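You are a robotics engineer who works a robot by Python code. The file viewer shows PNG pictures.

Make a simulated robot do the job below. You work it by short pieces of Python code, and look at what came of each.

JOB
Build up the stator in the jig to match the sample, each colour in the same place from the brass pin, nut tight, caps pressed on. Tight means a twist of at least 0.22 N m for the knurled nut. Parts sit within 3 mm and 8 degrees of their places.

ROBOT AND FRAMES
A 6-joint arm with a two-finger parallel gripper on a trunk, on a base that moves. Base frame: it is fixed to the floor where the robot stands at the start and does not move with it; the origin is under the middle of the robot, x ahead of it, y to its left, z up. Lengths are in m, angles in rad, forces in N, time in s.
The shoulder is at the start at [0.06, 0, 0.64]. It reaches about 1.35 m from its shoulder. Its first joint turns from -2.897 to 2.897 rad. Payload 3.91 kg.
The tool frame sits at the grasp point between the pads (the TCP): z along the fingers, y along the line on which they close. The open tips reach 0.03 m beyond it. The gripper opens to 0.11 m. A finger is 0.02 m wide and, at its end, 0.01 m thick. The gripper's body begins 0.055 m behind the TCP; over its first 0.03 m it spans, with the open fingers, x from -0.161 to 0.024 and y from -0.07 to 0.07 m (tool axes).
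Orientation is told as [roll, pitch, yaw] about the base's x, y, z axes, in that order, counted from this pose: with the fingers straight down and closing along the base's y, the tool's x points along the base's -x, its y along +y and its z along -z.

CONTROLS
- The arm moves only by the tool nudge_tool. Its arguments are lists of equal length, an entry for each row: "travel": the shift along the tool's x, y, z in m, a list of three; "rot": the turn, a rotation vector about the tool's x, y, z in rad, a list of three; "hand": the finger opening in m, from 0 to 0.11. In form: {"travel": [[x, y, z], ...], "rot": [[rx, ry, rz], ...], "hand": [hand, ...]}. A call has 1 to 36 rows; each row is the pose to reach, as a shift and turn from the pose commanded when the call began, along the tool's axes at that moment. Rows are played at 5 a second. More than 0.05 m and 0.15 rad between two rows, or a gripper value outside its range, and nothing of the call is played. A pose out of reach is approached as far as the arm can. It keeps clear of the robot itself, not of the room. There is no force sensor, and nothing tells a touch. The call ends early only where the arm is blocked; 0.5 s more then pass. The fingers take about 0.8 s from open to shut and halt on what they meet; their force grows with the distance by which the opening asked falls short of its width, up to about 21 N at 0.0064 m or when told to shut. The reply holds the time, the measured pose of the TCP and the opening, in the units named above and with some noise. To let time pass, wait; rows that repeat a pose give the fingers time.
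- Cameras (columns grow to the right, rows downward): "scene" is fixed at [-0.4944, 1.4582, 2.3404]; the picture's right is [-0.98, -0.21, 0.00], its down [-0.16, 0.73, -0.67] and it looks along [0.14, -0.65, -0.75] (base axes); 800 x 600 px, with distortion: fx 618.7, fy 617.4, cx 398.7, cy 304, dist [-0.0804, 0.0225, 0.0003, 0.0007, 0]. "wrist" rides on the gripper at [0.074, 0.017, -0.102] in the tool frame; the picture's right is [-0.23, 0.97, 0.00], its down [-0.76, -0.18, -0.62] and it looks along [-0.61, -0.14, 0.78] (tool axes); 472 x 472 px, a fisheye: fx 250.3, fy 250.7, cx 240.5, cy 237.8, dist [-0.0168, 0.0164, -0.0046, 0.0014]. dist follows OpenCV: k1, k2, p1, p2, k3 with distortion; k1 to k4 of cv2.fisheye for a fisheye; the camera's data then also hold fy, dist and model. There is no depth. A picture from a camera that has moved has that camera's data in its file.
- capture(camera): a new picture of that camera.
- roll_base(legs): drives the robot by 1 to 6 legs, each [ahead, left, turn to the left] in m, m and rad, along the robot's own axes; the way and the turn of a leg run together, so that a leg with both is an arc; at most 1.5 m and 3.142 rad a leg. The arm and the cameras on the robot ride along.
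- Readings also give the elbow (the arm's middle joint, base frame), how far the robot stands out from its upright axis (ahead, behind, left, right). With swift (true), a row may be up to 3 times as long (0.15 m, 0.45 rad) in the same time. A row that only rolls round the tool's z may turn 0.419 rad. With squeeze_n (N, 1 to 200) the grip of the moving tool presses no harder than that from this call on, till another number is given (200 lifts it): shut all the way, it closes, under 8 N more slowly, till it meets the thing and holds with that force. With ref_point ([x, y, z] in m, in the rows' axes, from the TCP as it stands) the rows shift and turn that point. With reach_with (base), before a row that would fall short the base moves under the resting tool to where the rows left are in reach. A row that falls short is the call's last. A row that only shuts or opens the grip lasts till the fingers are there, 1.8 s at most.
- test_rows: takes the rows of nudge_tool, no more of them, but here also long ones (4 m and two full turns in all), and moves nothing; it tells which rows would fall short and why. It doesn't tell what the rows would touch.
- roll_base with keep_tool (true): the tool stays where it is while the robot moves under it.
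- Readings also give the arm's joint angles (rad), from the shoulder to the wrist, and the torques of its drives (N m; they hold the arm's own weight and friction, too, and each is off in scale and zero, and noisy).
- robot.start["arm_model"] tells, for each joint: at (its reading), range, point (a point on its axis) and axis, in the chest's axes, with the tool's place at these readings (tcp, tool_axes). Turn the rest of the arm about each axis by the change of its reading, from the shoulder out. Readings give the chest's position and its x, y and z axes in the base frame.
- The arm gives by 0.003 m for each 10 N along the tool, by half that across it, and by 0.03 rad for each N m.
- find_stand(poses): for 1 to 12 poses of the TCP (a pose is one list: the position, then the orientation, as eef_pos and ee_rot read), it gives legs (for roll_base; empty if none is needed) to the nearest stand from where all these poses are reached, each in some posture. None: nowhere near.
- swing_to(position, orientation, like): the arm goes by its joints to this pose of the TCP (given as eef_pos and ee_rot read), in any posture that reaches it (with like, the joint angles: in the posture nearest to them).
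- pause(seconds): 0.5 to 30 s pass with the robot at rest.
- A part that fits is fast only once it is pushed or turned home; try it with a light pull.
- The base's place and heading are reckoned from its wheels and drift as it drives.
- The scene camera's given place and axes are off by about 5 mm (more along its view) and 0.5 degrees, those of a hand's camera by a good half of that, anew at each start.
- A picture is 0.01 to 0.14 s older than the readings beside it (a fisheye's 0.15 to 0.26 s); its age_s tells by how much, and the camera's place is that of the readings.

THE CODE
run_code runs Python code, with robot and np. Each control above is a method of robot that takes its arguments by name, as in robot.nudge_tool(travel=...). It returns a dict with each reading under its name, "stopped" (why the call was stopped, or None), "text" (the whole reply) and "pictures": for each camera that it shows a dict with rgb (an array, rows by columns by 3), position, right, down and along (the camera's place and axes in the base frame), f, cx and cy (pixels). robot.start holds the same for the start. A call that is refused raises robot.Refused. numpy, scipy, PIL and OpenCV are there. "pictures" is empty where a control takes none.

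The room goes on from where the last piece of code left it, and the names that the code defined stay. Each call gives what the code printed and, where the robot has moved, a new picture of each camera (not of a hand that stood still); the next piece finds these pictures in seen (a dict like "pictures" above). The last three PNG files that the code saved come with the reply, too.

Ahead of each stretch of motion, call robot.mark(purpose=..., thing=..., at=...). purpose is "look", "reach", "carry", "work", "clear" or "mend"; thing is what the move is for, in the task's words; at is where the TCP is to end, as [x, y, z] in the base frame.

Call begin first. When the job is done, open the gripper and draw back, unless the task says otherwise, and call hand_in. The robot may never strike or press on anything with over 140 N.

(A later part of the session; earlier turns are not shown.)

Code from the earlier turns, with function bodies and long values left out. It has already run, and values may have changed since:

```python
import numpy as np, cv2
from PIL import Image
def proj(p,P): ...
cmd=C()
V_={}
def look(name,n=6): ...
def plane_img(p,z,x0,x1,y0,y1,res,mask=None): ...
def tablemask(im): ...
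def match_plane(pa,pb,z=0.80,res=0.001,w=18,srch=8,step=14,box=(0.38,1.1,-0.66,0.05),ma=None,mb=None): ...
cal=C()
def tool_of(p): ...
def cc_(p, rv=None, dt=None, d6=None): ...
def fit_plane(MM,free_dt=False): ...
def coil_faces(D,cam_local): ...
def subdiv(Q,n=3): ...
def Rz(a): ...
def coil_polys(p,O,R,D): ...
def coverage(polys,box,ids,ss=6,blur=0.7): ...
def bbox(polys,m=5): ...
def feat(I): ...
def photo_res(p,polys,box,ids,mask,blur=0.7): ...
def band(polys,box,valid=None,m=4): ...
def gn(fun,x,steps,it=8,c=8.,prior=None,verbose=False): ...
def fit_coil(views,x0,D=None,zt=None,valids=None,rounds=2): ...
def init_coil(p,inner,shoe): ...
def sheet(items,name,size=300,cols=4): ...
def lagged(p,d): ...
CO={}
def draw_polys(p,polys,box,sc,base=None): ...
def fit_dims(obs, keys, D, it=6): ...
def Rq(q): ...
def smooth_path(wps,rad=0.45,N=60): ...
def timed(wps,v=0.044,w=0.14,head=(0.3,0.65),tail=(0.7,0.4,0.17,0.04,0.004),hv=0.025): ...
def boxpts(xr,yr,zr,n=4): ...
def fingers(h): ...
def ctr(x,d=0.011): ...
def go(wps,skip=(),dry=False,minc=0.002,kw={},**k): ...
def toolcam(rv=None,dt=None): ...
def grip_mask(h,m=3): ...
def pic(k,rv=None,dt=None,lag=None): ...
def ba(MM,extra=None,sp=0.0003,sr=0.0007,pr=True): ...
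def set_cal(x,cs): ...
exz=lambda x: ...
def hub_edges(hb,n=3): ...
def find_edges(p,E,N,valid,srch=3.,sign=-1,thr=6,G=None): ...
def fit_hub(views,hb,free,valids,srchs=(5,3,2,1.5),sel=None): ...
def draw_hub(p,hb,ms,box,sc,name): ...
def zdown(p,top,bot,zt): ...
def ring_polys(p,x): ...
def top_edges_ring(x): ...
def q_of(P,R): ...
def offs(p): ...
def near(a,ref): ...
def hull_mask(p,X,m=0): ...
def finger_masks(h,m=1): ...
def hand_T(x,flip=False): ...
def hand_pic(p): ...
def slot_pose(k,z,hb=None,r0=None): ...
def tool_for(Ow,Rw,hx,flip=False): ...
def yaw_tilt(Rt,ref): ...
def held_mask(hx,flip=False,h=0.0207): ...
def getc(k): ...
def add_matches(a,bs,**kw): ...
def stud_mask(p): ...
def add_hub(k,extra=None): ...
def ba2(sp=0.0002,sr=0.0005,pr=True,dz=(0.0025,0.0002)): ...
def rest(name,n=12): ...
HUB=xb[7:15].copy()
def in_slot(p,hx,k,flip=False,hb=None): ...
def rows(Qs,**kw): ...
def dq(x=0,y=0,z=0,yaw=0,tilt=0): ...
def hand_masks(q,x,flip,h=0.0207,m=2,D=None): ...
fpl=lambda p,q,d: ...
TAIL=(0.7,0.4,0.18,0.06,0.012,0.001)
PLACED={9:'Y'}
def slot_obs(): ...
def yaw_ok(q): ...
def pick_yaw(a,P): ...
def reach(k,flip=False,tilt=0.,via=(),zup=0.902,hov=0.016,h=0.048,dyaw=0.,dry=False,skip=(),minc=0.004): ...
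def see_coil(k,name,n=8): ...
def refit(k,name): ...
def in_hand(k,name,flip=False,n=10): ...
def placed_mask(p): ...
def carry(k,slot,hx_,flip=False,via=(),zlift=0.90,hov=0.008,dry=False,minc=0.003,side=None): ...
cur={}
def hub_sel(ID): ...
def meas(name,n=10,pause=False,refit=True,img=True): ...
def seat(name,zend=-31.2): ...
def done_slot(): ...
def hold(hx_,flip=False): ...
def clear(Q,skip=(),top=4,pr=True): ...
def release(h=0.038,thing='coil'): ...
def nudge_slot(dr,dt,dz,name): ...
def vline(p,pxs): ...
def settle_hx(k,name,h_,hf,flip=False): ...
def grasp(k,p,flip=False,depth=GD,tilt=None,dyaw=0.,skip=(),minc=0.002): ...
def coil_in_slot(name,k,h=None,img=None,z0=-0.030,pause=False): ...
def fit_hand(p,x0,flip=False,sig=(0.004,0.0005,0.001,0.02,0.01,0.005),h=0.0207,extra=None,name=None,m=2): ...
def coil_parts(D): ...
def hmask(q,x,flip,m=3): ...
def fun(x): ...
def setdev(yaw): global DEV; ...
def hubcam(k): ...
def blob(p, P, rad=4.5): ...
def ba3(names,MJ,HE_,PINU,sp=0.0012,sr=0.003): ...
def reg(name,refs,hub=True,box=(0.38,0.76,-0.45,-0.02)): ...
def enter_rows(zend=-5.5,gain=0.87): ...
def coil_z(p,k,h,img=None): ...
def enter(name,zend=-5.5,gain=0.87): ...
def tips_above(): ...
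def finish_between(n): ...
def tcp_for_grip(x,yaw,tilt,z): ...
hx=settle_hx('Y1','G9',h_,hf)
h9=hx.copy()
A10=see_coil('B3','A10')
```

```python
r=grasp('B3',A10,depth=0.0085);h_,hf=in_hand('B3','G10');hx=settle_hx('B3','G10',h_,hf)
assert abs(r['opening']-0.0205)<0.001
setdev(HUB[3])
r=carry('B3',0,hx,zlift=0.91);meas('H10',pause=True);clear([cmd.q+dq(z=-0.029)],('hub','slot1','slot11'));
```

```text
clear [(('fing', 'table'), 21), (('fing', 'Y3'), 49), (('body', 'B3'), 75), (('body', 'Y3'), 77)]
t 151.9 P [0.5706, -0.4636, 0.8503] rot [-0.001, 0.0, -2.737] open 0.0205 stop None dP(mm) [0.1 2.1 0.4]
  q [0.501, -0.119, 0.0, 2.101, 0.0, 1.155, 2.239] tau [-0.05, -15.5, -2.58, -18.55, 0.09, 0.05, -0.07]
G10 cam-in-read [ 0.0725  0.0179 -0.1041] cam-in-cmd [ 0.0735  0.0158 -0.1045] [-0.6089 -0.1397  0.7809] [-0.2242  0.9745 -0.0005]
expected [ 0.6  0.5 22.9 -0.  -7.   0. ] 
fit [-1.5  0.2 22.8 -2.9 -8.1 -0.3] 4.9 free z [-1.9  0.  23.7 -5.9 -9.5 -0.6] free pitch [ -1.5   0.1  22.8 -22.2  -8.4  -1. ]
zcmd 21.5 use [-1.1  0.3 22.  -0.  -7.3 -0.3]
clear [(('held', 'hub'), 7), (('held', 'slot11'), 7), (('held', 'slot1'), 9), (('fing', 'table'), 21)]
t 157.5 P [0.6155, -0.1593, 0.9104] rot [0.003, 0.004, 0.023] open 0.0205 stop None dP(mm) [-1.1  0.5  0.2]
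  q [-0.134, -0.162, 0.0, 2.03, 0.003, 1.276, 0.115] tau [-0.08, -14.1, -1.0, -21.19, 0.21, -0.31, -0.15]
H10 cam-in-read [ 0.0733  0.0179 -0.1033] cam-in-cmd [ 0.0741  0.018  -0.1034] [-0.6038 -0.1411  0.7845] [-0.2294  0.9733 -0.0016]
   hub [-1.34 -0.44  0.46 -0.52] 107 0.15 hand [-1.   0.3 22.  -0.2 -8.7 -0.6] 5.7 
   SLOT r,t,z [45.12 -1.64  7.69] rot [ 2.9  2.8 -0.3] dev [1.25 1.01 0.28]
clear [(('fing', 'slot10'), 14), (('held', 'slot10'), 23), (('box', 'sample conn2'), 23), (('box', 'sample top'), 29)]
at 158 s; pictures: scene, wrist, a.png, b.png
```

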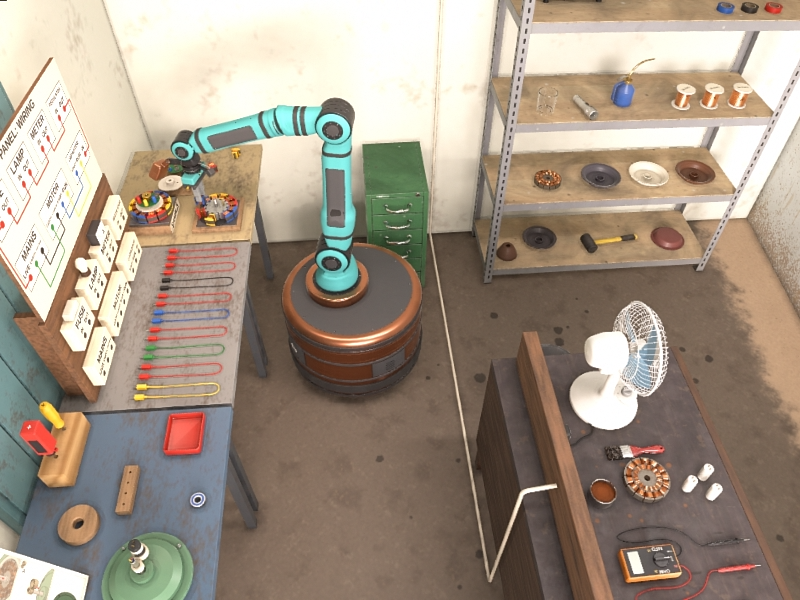

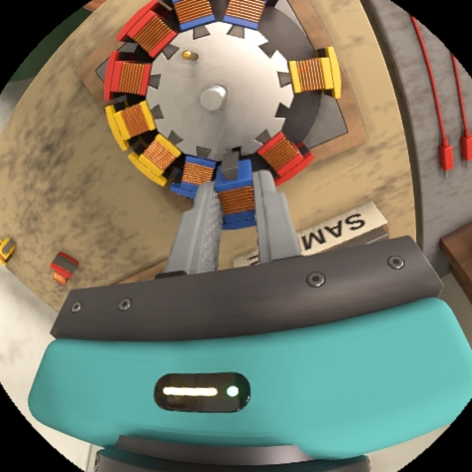

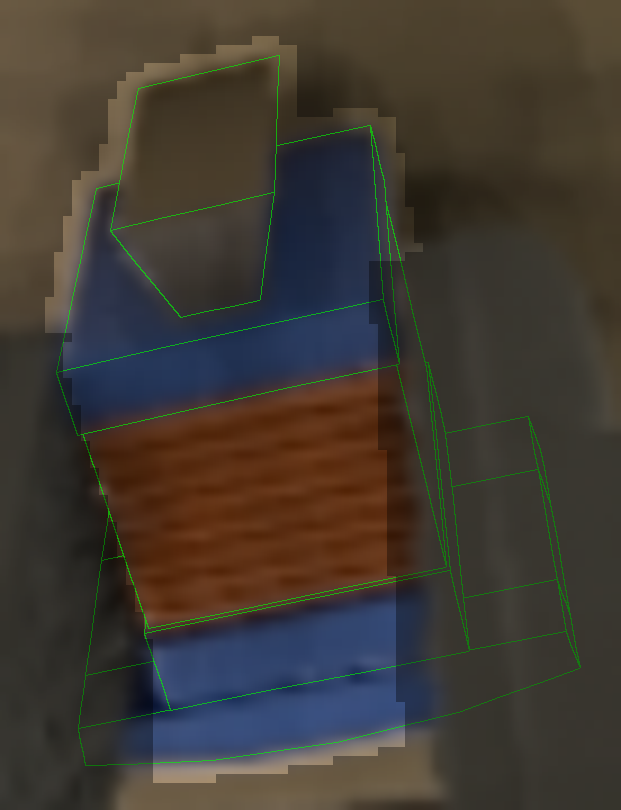

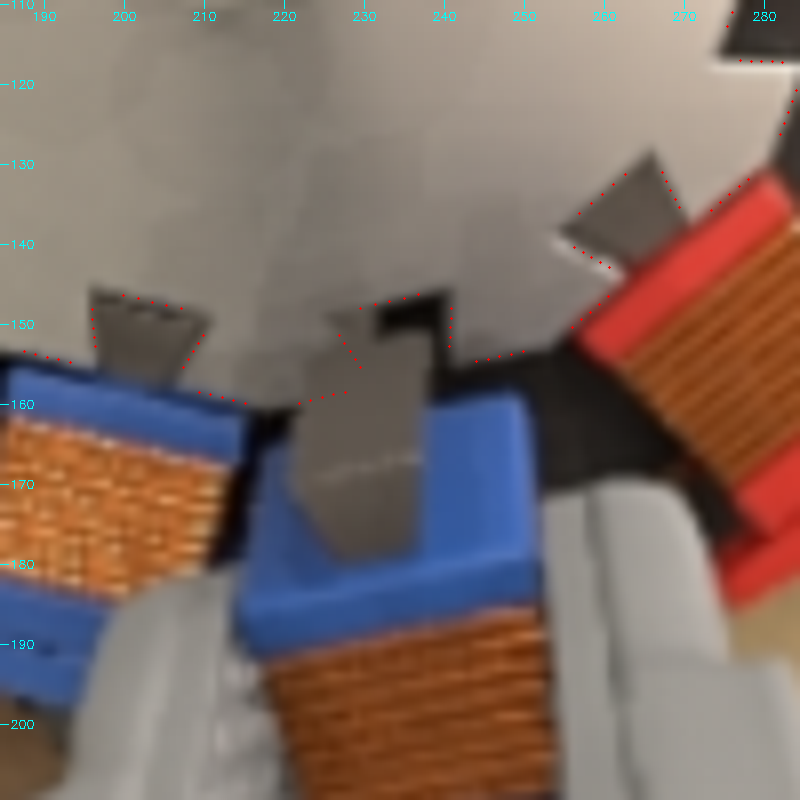

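```python
def enter(name,zend=-5.5,gain=0.87):
    enter_rows(zend,gain);meas(name,refit=False)
    if -3.3<cur['pos'][2]<-1.5: meas(name+'b',pause=True,refit=False)
    ok=cur['pos'][2]<-3.3;print('IN' if ok else 'NOT IN');return ok
if enter('E10'): finish_between(10)
```

```text
corr mm [0.8951 1.454  0.    ]
t 159.8 P [0.6159, -0.156, 0.8963] rot [0.003, 0.004, 0.023] open 0.0205 stop None dP(mm) [-1.6  2.3 -0.7]
  q [-0.14, -0.155, 0.0, 2.047, 0.003, 1.251, 0.119] tau [0.0, -13.83, -1.83, -21.41, 0.23, -0.36, -0.09]
E10 cam-in-read [ 0.0725  0.0153 -0.1037] cam-in-cmd [ 0.0736  0.0173 -0.1033] [-0.6039 -0.1406  0.7846] [-0.228   0.9737 -0.001 ]
   hub [-0.65 -1.62 -0.82  2.07] 110 0.17 hand [-1.   0.3 22.  -0.2 -8.7 -0.6] 0 
   SLOT r,t,z [45.89  0.2  -4.33] rot [ 2.3  3.  -1.4] dev [1.07 1.59 1.44]
IN
zend -20.62579383566679
t 160.9 P [0.6171, -0.1561, 0.8829] rot [0.003, 0.004, 0.023] open 0.0205 stop None dP(mm) [-0.4  2.2  0.7]
  q [-0.138, -0.15, 0.0, 2.07, 0.003, 1.222, 0.119] tau [0.18, -13.82, -1.72, -20.24, 0.23, -0.43, -0.05]
t 161.5 P [0.6164, -0.157, 0.8837] rot [0.003, 0.004, 0.023] open 0.0308 stop None dP(mm) [-1.1  1.3  1.5]
  q [-0.14, -0.15, 0.0, 2.07, 0.003, 1.222, 0.12] tau [-0.1, -13.59, -1.18, -21.14, 0.39, -0.27, -0.19]
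Z10 cam-in-read [ 0.0742  0.0182 -0.1022] cam-in-cmd [ 0.0749  0.0192 -0.1041] [-0.6029 -0.1403  0.7854] [-0.2282  0.9736 -0.0013]
at 162 s; pictures: scene, wrist, b.png, a.png
```

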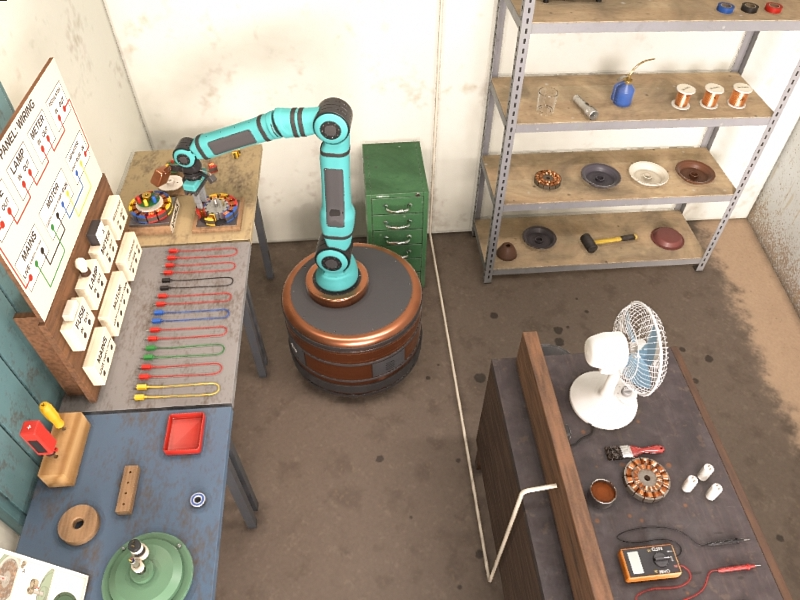

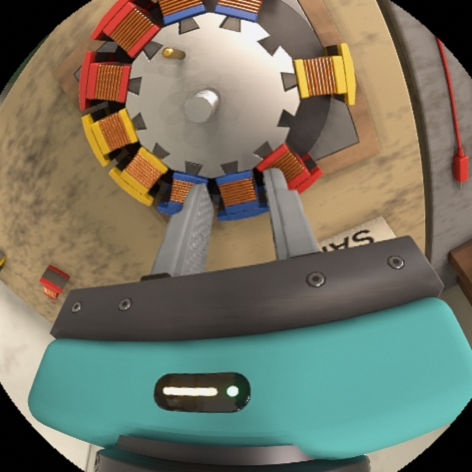

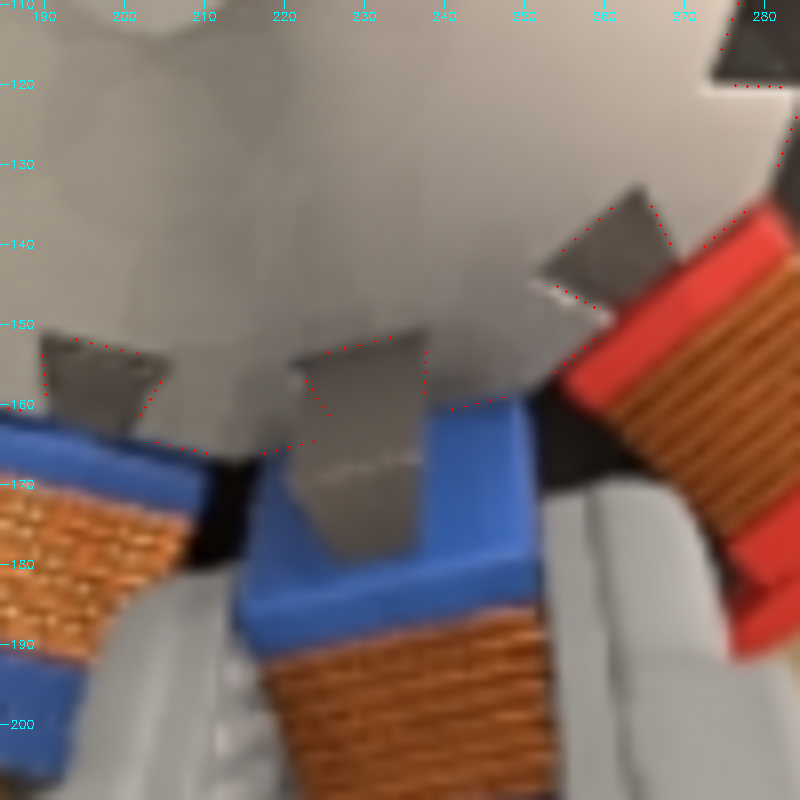

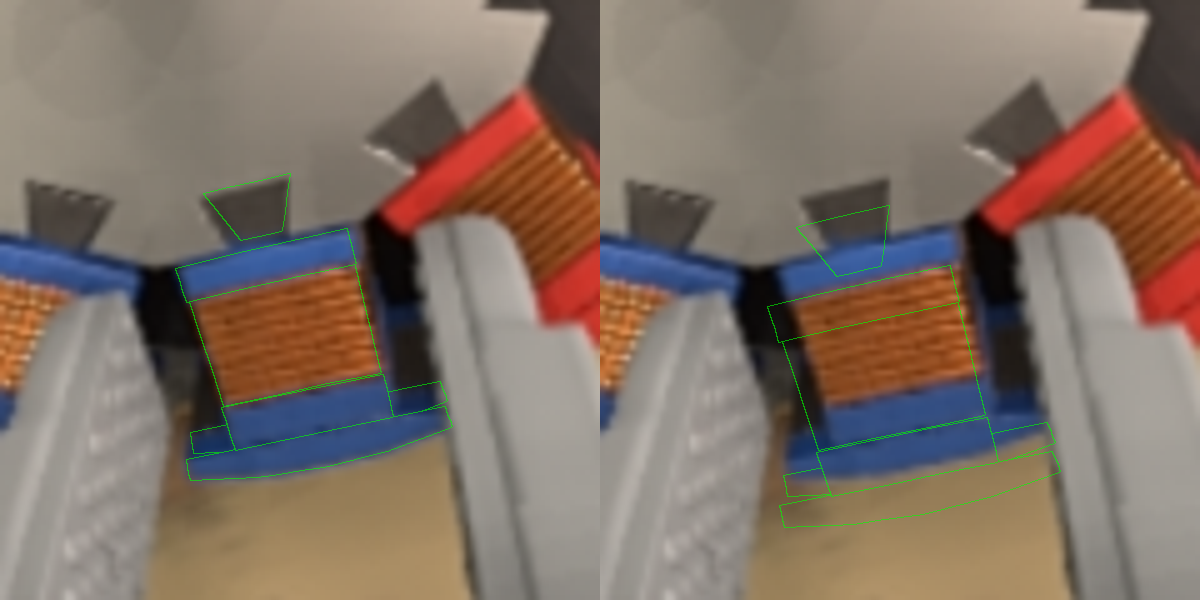

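```python
refit('Y3','A10')
r=reach('Y3',zup=0.91);A11=see_coil('Y3','A11')
```

```text
Y3 shift [ 0.  -0.6] -76.5 4.5 u 0.4664
clear [(('fing', 'Y3'), 16), (('box', 'sample conn2'), 24), (('box', 'sample top'), 29), (('box', 'sample board'), 33)]
t 165.8 P [0.648, -0.5401, 0.877] rot [-0.003, 0.002, -1.331] open 0.0483 stop None dP(mm) [-1.5  1.7  1.7]
  q [0.55, 0.045, 0.0, 1.881, 0.0, 1.215, 0.785] tau [-0.27, -24.13, -1.68, -21.13, 0.1, -0.43, -0.15]
A11 cam-in-read [ 0.0727  0.018  -0.1001] cam-in-cmd [ 0.0746  0.017  -0.1019] [-0.6066 -0.1409  0.7824] [-0.224   0.9746  0.0019]
Y3 shift mm [-0.   1.2] deg 0.1 err 4.81 offs [array([-0.5,  0.1, -0.5]), array([-0. ,  2. ,  2.4])]
at 166 s; pictures: scene, wrist, a.png
```

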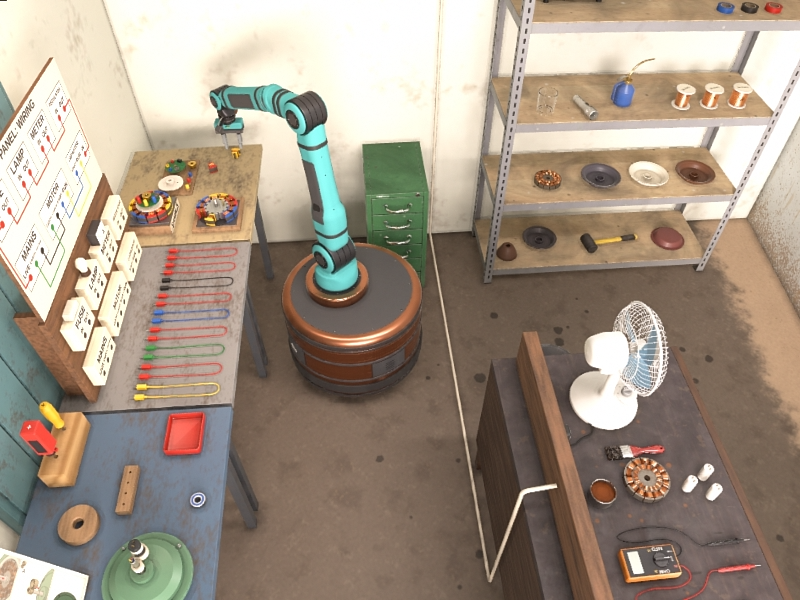

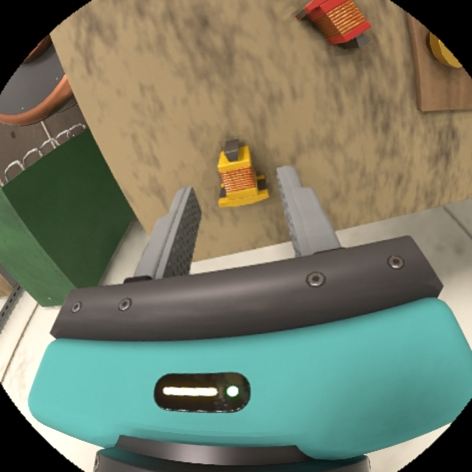

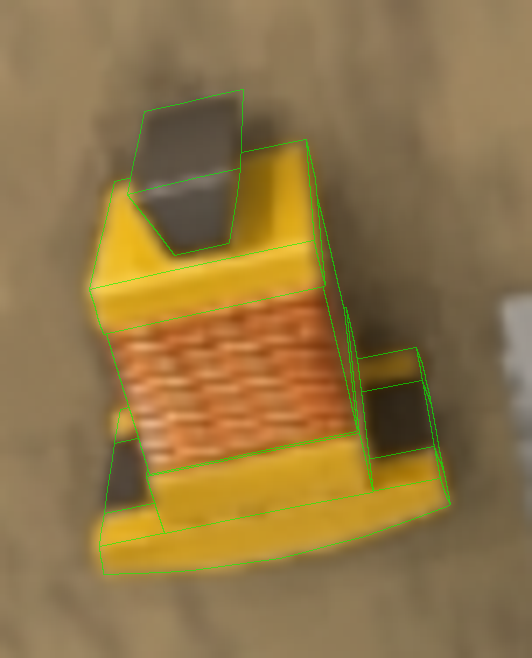

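```python
r=grasp('Y3',A11,depth=0.0085);h_,hf=in_hand('Y3','G11');hx=settle_hx('Y3','G11',h_,hf)
assert abs(r['opening']-0.0205)<0.001
y0=cmd.q[3];ye=HUB[3]+4*np.pi/6;setdev(ye)
r=carry('Y3',4,hx,zlift=0.905,via=[[0.575,-0.27,0.958,y0+0.64*(ye-y0),0,0],[0.537,-0.135,0.96,y0+0.95*(ye-y0),0,0]]);meas('H11',pause=True);
```

```text
clear [(('fing', 'table'), 21), (('fing', 'R3'), 71), (('body', 'Y3'), 75), (('body', 'R3'), 88)]
t 167.7 P [0.6487, -0.5391, 0.8491] rot [-0.003, 0.004, -1.331] open 0.0204 stop None dP(mm) [-1.3  1.6 -0.8]
  q [0.548, 0.058, 0.0, 1.916, 0.002, 1.168, 0.787] tau [1.21, -24.29, -2.07, -19.15, 0.15, -0.39, -0.2]
G11 cam-in-read [ 0.0747  0.0187 -0.1037] cam-in-cmd [ 0.0762  0.0178 -0.1031] [-0.6047 -0.1403  0.784 ] [-0.2238  0.9746  0.0019]
expected [-2.   0.5 21.1 -0.  -7.   0. ] 
fit [-1.6  0.6 21.1 -0.8 -6.9 -0.1] 5.3 free z [-2.   0.4 22.  -2.3 -6.9  0.4] free pitch [ -1.4   0.5  21.1 -17.4  -6.    0.1]
zcmd 21.5 use [-1.6  0.5 21.3 -0.  -6.5  0.1]
clear [(('held', 'slot5'), 8), (('held', 'hub'), 8), (('held', 'slot3'), 8), (('held', 'stud'), 16)]
t 175.1 P [0.5291, -0.1126, 0.9084] rot [0.002, 0.002, 2.114] open 0.0204 stop None dP(mm) [-1.8  1.2 -1.1]
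  q [-0.279, -0.291, 0.0, 2.142, -0.002, 1.293, -1.833] tau [1.03, -6.53, -2.83, -20.62, 0.43, -0.23, -0.2]
H11 cam-in-read [ 0.0736  0.0171 -0.1036] cam-in-cmd [ 0.0715  0.0182 -0.1027] [-0.6039 -0.1435  0.784 ] [-0.2306  0.973   0.0004]
   hub [-1.41 -1.22  0.21 -0.74] 105 0.16 hand [-2.1  0.3 21.3 -1.6 -7.2 -0.1] 5.4 
   SLOT r,t,z [45.65  0.95  7.29] rot [ 0.2  1.1 -2. ] dev [-0.32  3.17 -0.13]
at 176 s; pictures: scene, wrist, a.png, b.png
```

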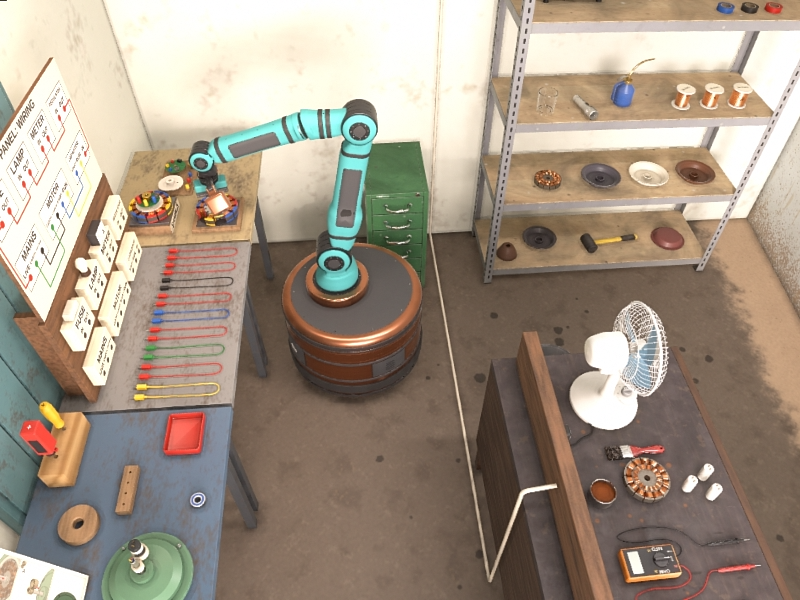

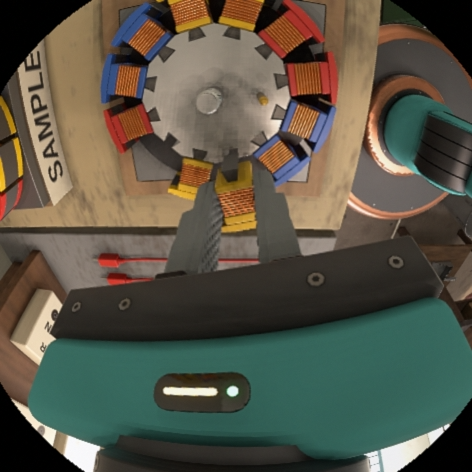

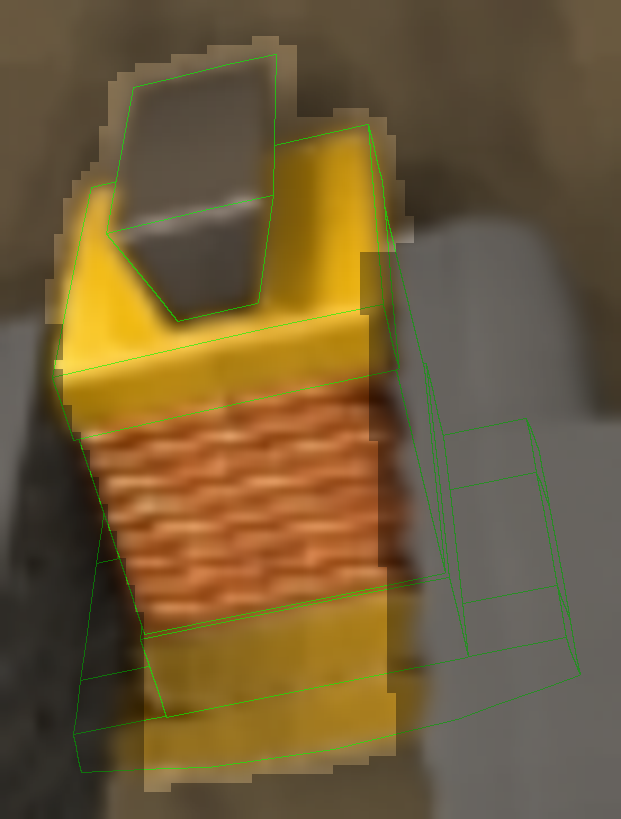

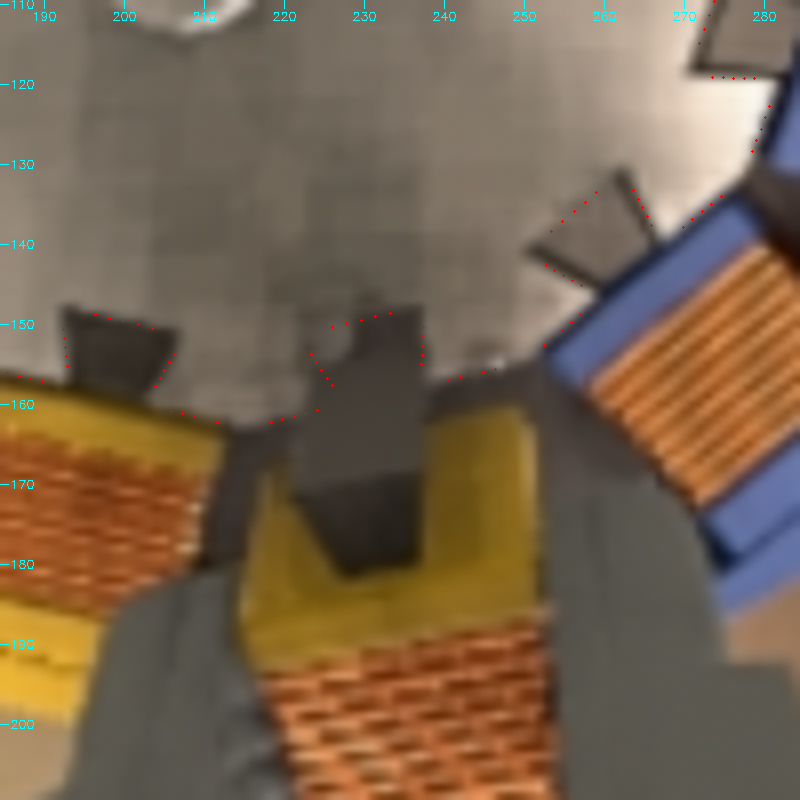

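```python
cur['hxm']=0.5*(cur['hxm']+hx);cur['pos'],_=in_slot(cc_(V_['H11']),cur['hxm'],4,False,V_['H11']['hb']);print(cur['pos'])
if enter('E11',gain=0.95): finish_between(11)
```

```text
[45.3791  1.0476  7.2962]
corr mm [0.4374 1.1863 0.    ]
t 177.2 P [0.5291, -0.1121, 0.8967] rot [0.002, 0.002, 2.114] open 0.0204 stop None dP(mm) [-2.3  0.5 -0. ]
  q [-0.281, -0.286, 0.0, 2.161, -0.003, 1.269, -1.831] tau [0.5, -5.44, -1.61, -20.87, 0.37, -0.08, -0.21]
E11 cam-in-read [ 0.0744  0.0167 -0.1037] cam-in-cmd [ 0.0725  0.0185 -0.1039] [-0.6049 -0.1421  0.7835] [-0.2296  0.9733 -0.0008]
   hub [-1.23 -1.79  0.81  1.02] 105 0.14 hand [-1.9  0.4 21.3 -0.8 -6.8 -0. ] 0 
   SLOT r,t,z [45.94  0.33 -4.86] rot [ 1.1  0.8 -3.1] dev [-0.45  2.77  0.53]
IN
zend -19.904296199754626
t 178.3 P [0.5295, -0.1111, 0.8821] rot [0.002, 0.002, 2.114] open 0.0204 stop None dP(mm) [-1.9  1.5 -0.5]
  q [-0.279, -0.281, 0.0, 2.18, -0.003, 1.241, -1.831] tau [-0.13, -5.74, -1.73, -21.06, 0.31, -0.09, -0.11]
t 178.9 P [0.5294, -0.1111, 0.8819] rot [0.002, 0.002, 2.114] open 0.0303 stop None dP(mm) [-2.   1.5 -0.7]
  q [-0.279, -0.281, 0.0, 2.18, -0.003, 1.243, -1.833] tau [-0.98, -5.23, -1.21, -19.42, 0.56, 0.05, -0.08]
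Z11 cam-in-read [ 0.0752  0.017  -0.1047] cam-in-cmd [ 0.0726  0.018  -0.1042] [-0.6061 -0.1403  0.7829] [-0.2284  0.9736 -0.0024]
at 179 s; pictures: scene, wrist, b.png, a.png
```

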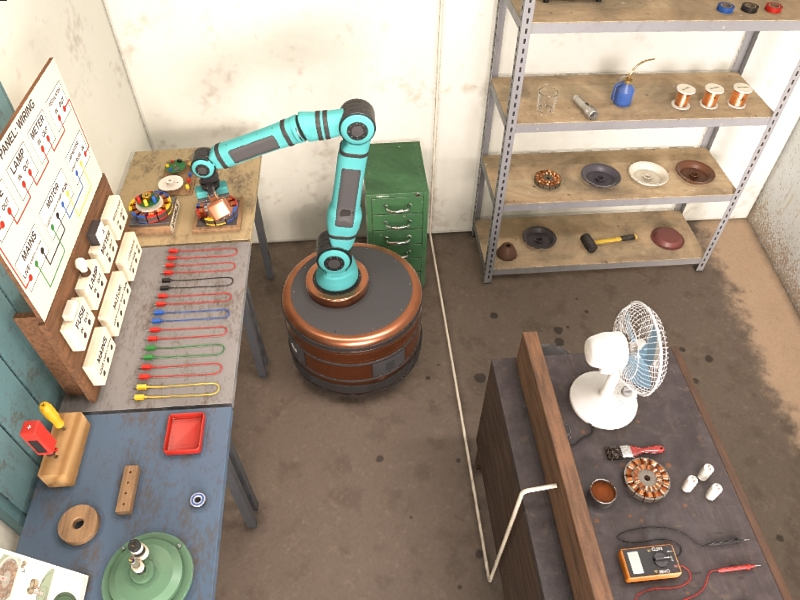

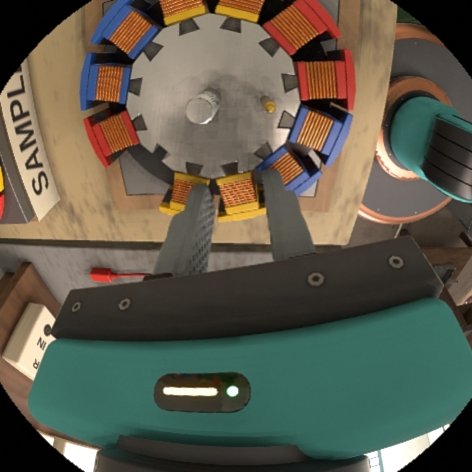

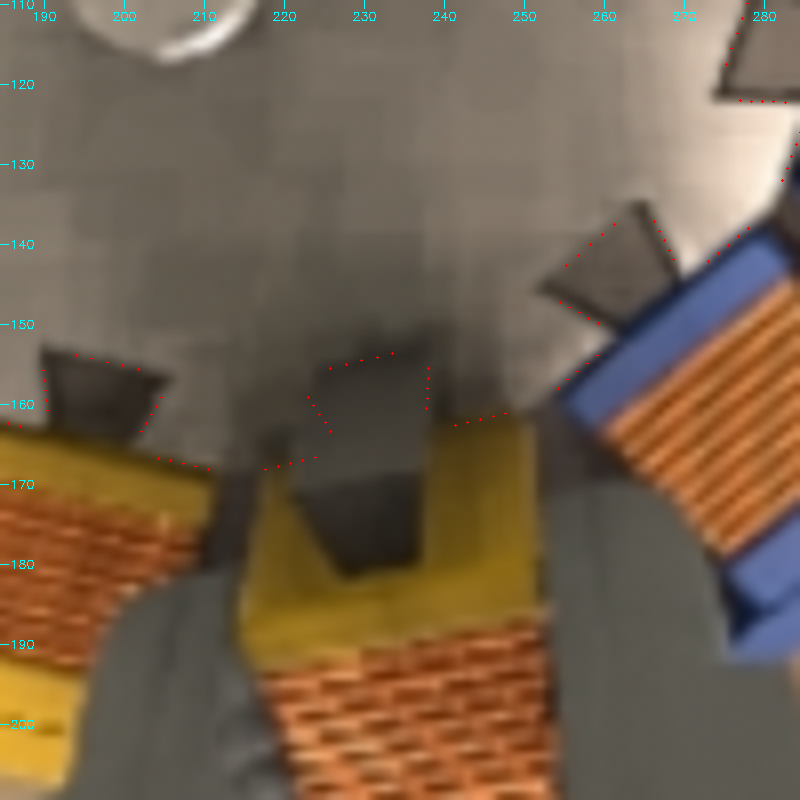

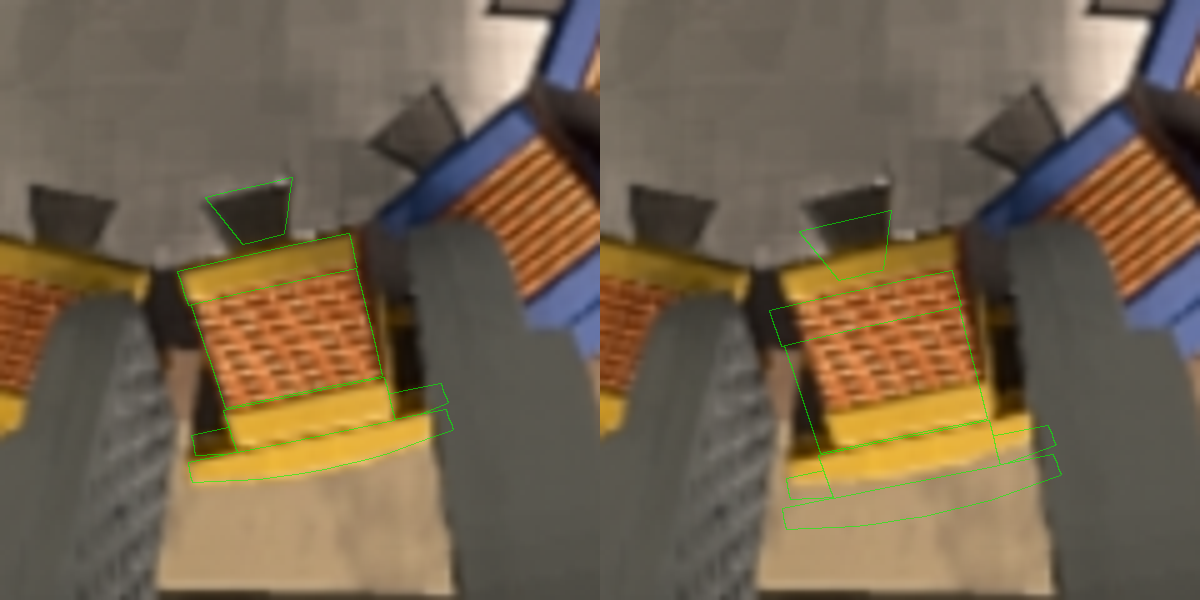

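```python
r=reach('R3',zup=0.94,via=[[0.60,-0.22,0.94,2.18,0,0.04],[0.68,-0.39,0.905,2.30,0,0.047]]) if False else None
x=CO['R3'];yaw=pick_yaw(x[2],x);Pg=tcp_for_grip(x,yaw,0,cal.zt+0.030+0.016+0.007);q0=cmd.q.copy()
robot.mark(purpose='reach',thing='red coil',at=[Pg[0],Pg[1],0.85])
r=go([[q0[0],q0[1],0.942,q0[3],0,0.03],[0.59,-0.21,0.942,2.18,0,0.04],[Pg[0]-0.006,Pg[1]+0.01,0.90,yaw,0,0.048],[*Pg,yaw,0,0.048]],tail=TAIL,skip=('hub','slot3','slot4','slot5'),minc=0.005);A12=see_coil('R3','A12')
```

```text
clear [(('fing', 'slot6'), 11), (('fing', 'R3'), 16), (('fing', 'stud'), 24), (('fing', 'nut'), 27)]
t 183.0 P [0.7078, -0.4286, 0.8746] rot [-0.004, 0.002, 2.317] open 0.0473 stop None dP(mm) [-0.3  3.2 -0.7]
  q [0.344, 0.052, 0.0, 1.874, 0.002, 1.21, -2.658] tau [-0.41, -24.49, -1.75, -20.13, 0.31, -0.04, -0.05]
A12 cam-in-read [ 0.0738  0.0182 -0.1025] cam-in-cmd [ 0.0711  0.0165 -0.1019] [-0.6057 -0.1413  0.7831] [-0.2255  0.9742  0.0013]
R3 shift mm [-0.   1.2] deg -0.6 err 4.99 offs [array([-1.5,  3. , -0.6]), array([-0.3, -1.8,  0.8])]
at 183 s; pictures: scene, wrist, a.png
```

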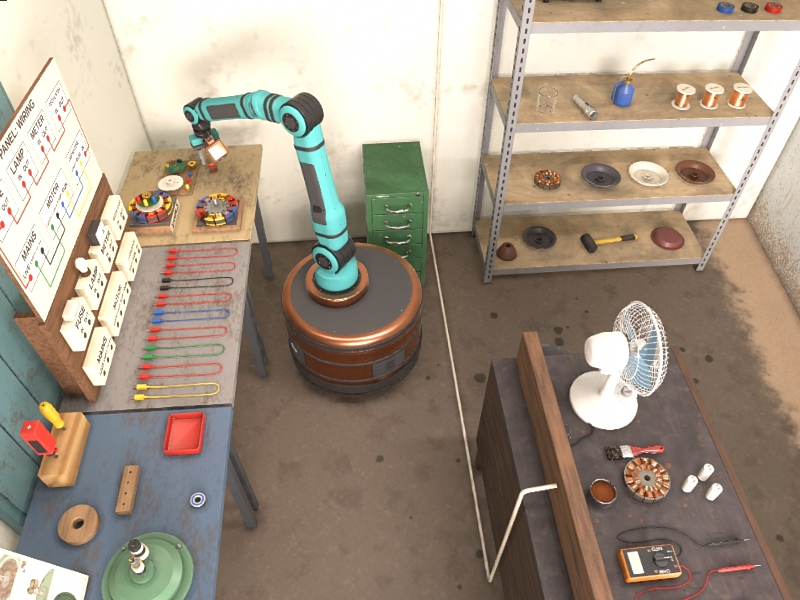

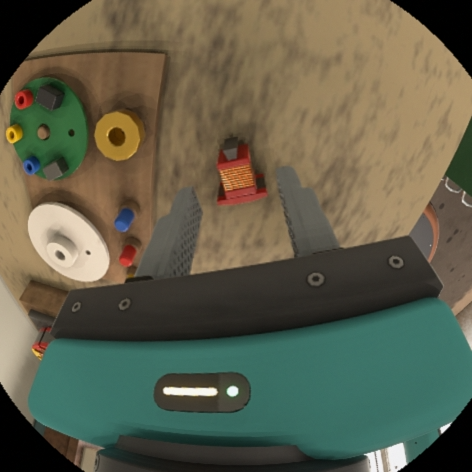

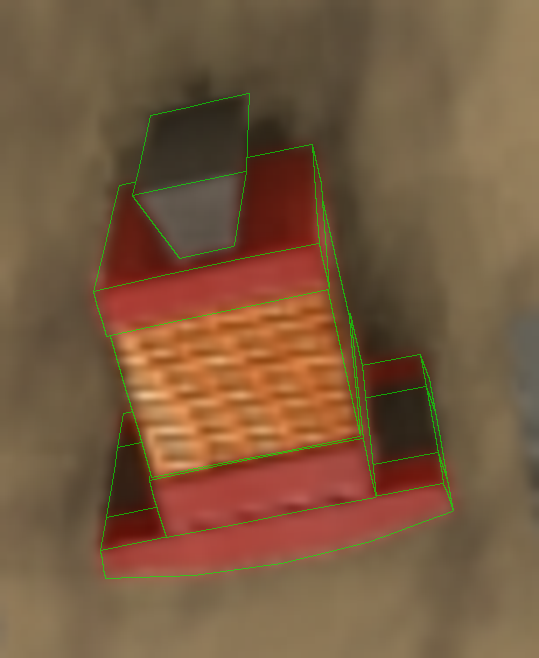

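```python
r=grasp('R3',A12,depth=0.0085);h_,hf=in_hand('R3','G12');hx=settle_hx('R3','G12',h_,hf)
assert abs(r['opening']-0.0205)<0.001
y0=cmd.q[3];ye=HUB[3]+2*np.pi/6;setdev(ye)
r=carry('R3',2,hx,zlift=0.91,via=[[0.625,-0.17,0.93,y0+0.8*(ye-y0),0,0]]);meas('H12',pause=True);
```

```text
clear [(('fing', 'table'), 21), (('fing', 'nut'), 23), (('fing', 'capB'), 45), (('fing', 'green'), 60)]
t 184.9 P [0.7079, -0.432, 0.8498] rot [0.0, -0.001, 2.307] open 0.0206 stop None dP(mm) [-1.7  1.6 -0.1]
  q [0.346, 0.068, 0.0, 1.902, 0.002, 1.168, -2.651] tau [-0.09, -26.71, -1.92, -19.88, 0.08, 0.03, -0.07]
G12 cam-in-read [ 0.0728  0.0165 -0.1031] cam-in-cmd [ 0.0706  0.0166 -0.1029] [-0.6093 -0.1405  0.7804] [-0.2229  0.9748  0.0015]
expected [ 1.   0.5 21.3 -0.  -7.   0. ] 
fit [-0.   0.4 21.3  1.3 -7.2 -0.3] 5.8 free z [-0.7  0.1 23.2  2.2 -7.8 -0.1] free pitch [-0.   0.4 21.3  7.8 -8.6 -0.9]
zcmd 21.5 use [-0.1  0.3 21.8 -0.  -8.  -0.1]
clear [(('box', 'panel'), 6), (('held', 'hub'), 8), (('held', 'slot1'), 8), (('held', 'slot3'), 8)]
t 189.0 P [0.5855, -0.109, 0.9095] rot [0.007, 0.002, 1.074] open 0.0206 stop None dP(mm) [-1.9  1.9 -0.5]
  q [-0.248, -0.194, 0.0, 2.059, 0.003, 1.279, -0.822] tau [-0.01, -11.83, -1.17, -21.67, 0.53, -0.3, -0.14]
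H12 cam-in-read [ 0.0741  0.0158 -0.1039] cam-in-cmd [ 0.0734  0.0175 -0.1036] [-0.6058 -0.1354  0.784 ] [-0.2237  0.9746 -0.0046]
   hub [-1.42 -1.16  0.9   1.56] 96 0.18 hand [ 0.5  0.5 21.8 -0.3 -8.1 -0.4] 5.3 
   SLOT r,t,z [43.66 -0.24  7.51] rot [5.4 1.2 2.2] dev [1.12 2.32 0.1 ]
at 189 s; pictures: scene, wrist, a.png, b.png
```

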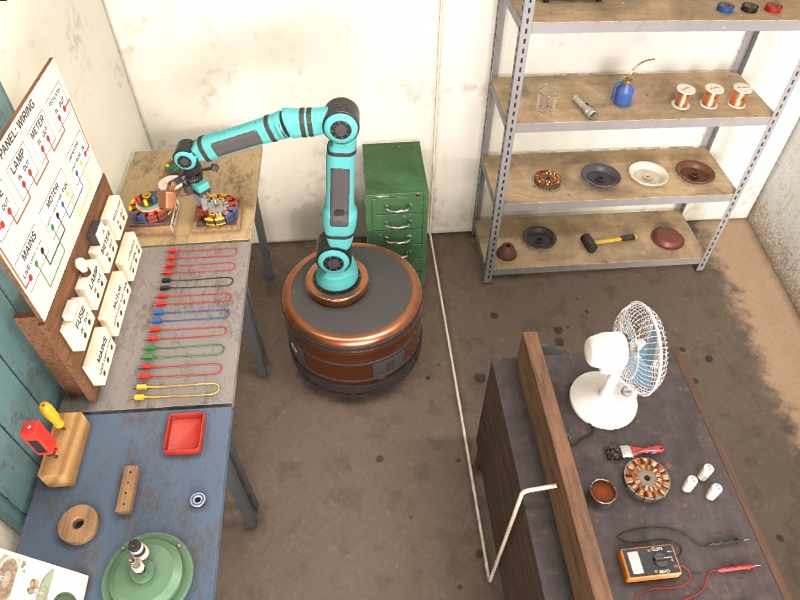

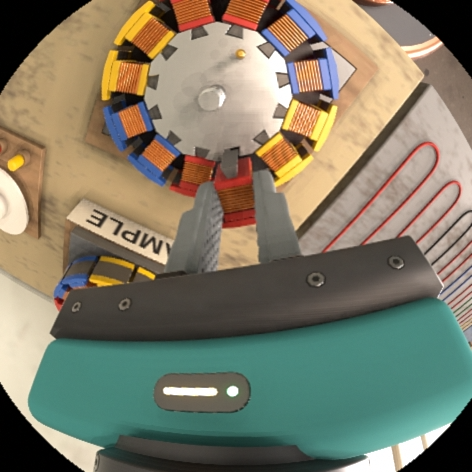

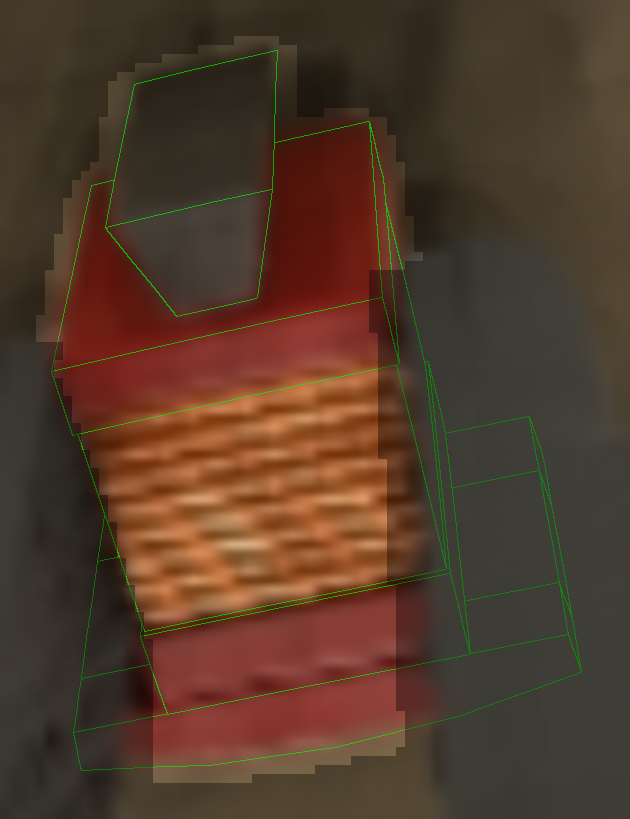

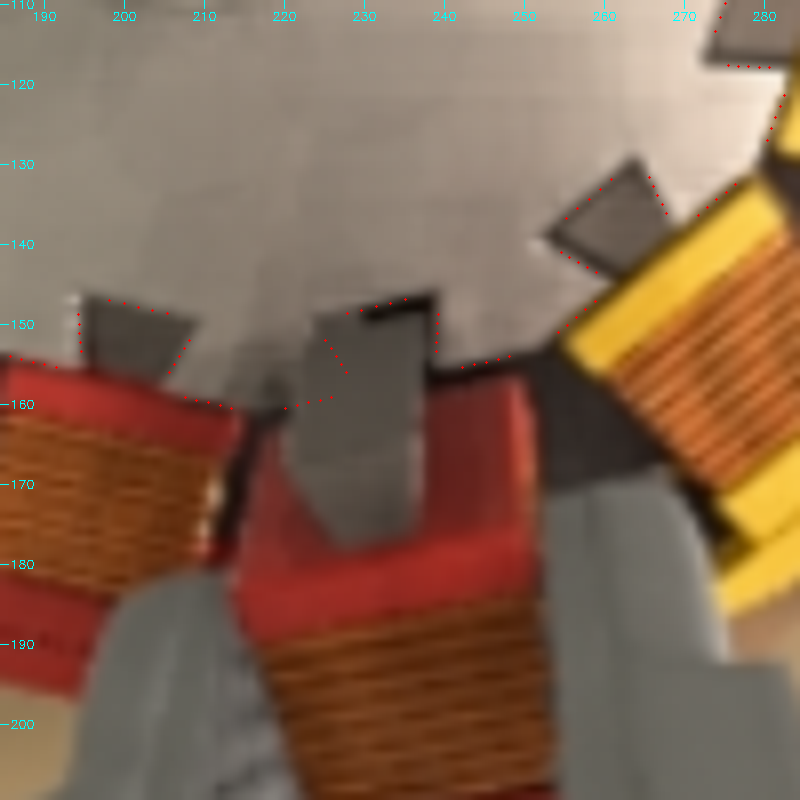

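```python
for nm in('H8','H10','H11','H12'):
    hp,e=fit_hand(V_[nm],V_[nm]['hx'],sig=(0.004,0.0005,0.00005,0.1,0.002,0.001));print(nm,np.round(hp*1000,1),e)
if enter('E12',gain=0.95): finish_between(12)
```

```text
H8 [ -0.7   0.5  21.8 -19.   -5.8   0.1] 5.953743273859921
H10 [-1.   0.3 22.  -0.2 -8.7 -0.6] 5.682334137791922
H11 [ -2.    0.2  21.3 -24.5  -7.5  -0.2] 5.365932513654729
H12 [ 0.5  0.5 21.8 -0.3 -8.1 -0.4] 5.33198943979999
corr mm [0.9457 2.2329 0.    ]
t 191.0 P [0.5877, -0.1083, 0.8967] rot [0.005, -0.001, 1.073] open 0.0206 stop None dP(mm) [-0.7  0.4 -0.3]
  q [-0.251, -0.187, 0.0, 2.077, 0.003, 1.255, -0.819] tau [-0.19, -11.81, -1.5, -20.87, 0.3, -0.23, 0.01]
E12 cam-in-read [ 0.0731  0.0176 -0.104 ] cam-in-cmd [ 0.0733  0.0176 -0.1037] [-0.6073 -0.1364  0.7827] [-0.2239  0.9746 -0.0039]
   hub [-0.81 -0.91 -1.03  0.62] 99 0.16 hand [ 0.5  0.5 21.8 -0.3 -8.1 -0.4] 0 
   SLOT r,t,z [45.98  0.38 -3.31] rot [ 4.2 -0.7  3. ] dev [0.67 2.34 2.32]
IN
zend -20.397486883684806
t 192.1 P [0.5861, -0.1069, 0.8822] rot [0.001, 0.002, 1.073] open 0.0206 stop None dP(mm) [-2.3  1.8 -0.2]
  q [-0.255, -0.182, 0.0, 2.098, -0.002, 1.225, -0.817] tau [-1.6, -11.44, -2.2, -20.17, 1.14, 0.06, -0.21]
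t 192.7 P [0.5858, -0.1066, 0.882] rot [0.002, 0.004, 1.074] open 0.0306 stop None dP(mm) [-2.6  2.1 -0.4]
  q [-0.255, -0.182, 0.0, 2.1, -0.002, 1.225, -0.817] tau [0.56, -11.47, -1.69, -20.2, 0.45, -0.16, -0.14]
Z12 cam-in-read [ 0.0747  0.0155 -0.1036] cam-in-cmd [ 0.0737  0.0182 -0.1035] [-0.6043 -0.138   0.7847] [-0.2231  0.9748 -0.0004]
at 193 s; pictures: scene, wrist, b.png, a.png
```

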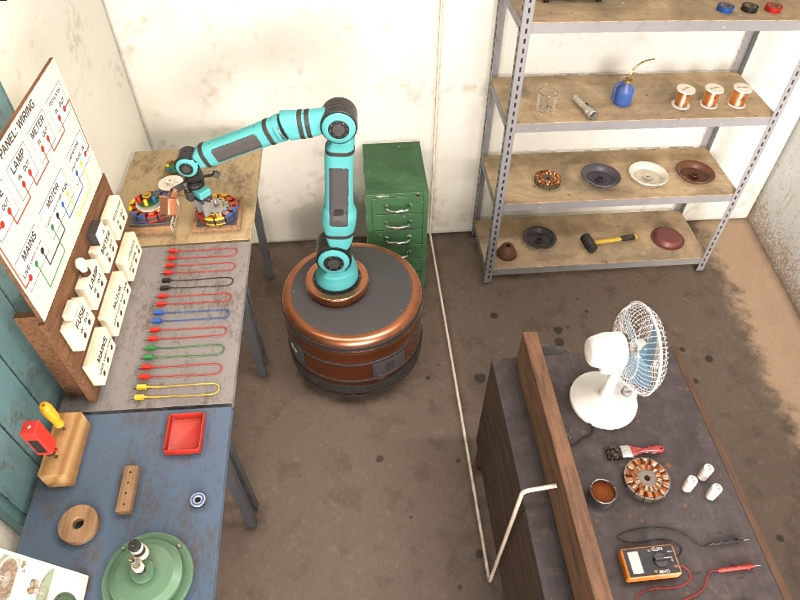

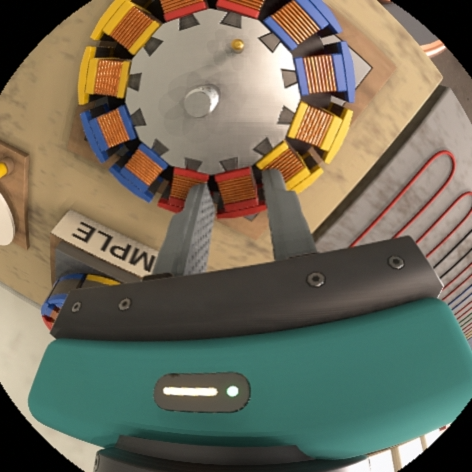

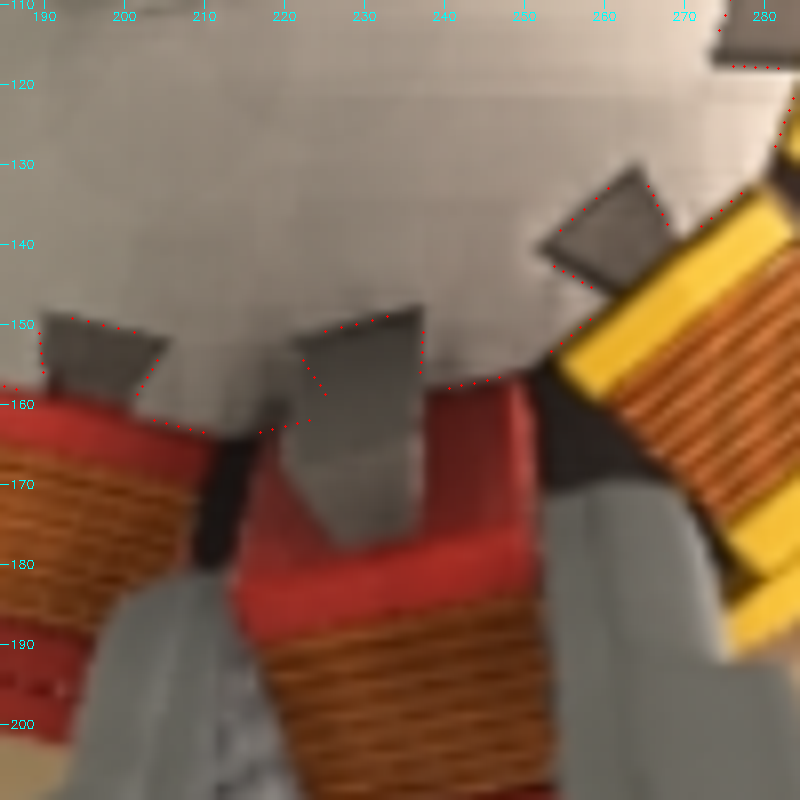

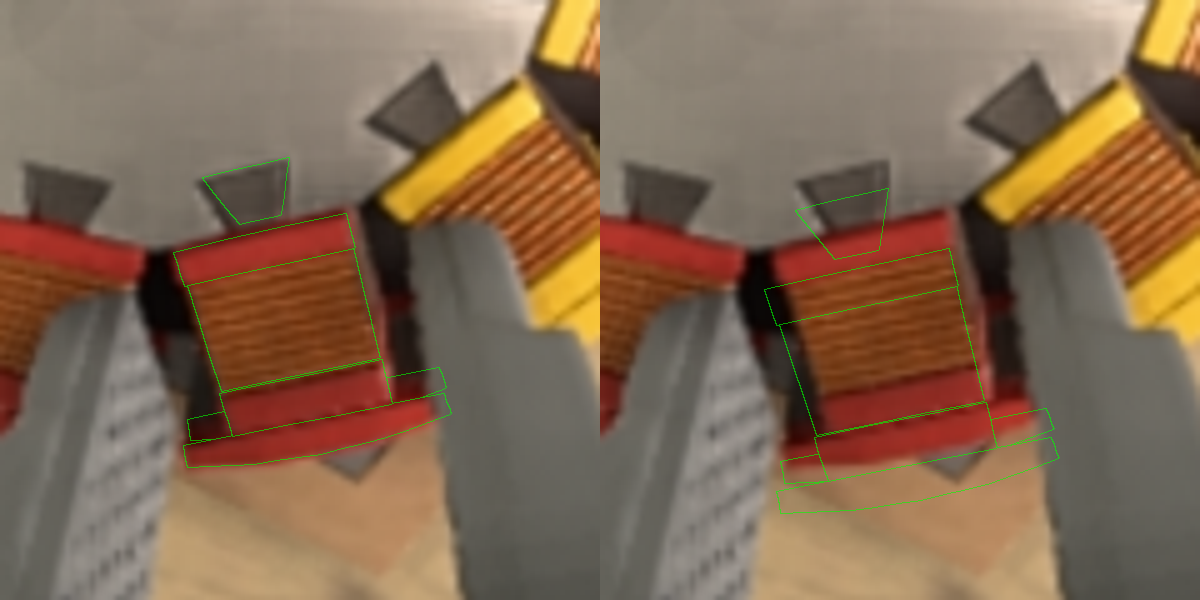

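```python
p=hubcam('Z12');x=np.array([HUB[0],HUB[1],HUB[2]-0.030,HUB[3],0.0457])
Image.fromarray(draw_polys(p,[q for q in ring_polys(p,x) if q[0][-1]=='t' and q[0][1] in(1,2,3) or q[0][1:]==(4,2,'t')],(60,0,370,230),4)).save('a.png')
print([PLACED[(7+i)%12] for i in range(12)])
def tile(items,name,size=400,cols=3):
    ims=[]
    for k,P,half in items:
        p=getc(k);u=proj(p,P)[0];d=np.linalg.norm(np.array(P)-p['position']);h=int(half/d*250)+2;b=(int(u[0])-h,int(u[1])-h,int(u[0])+h,int(u[1])+h)
        im=Image.fromarray(p['rgb']).crop(b).resize((size,size),Image.BICUBIC);a=np.array(im);cv2.putText(a,'%s %s'%(k,b),(4,14),0,0.45,(0,255,255),1);ims.append(a)
    while len(ims)%cols: ims.append(ims[0]*0)
    Image.fromarray(np.vstack([np.hstack(ims[i:i+cols]) for i in range(0,len(ims),cols)])).save(name)
tile([(k,(0.828,-0.298,0.815),0.06) for k in('A6','G6','A4','A12','G12','L3b')],'b.png')
tile([(k,(0.858,-0.405,0.815),0.055) for k in('A2','G2','A12','G12','A6','L3b')],'c.png')
```

```text
['R', 'R', 'Y', 'Y', 'B', 'B', 'R', 'R', 'Y', 'Y', 'B', 'B']
at 193 s; pictures: a.png, b.png, c.png
```

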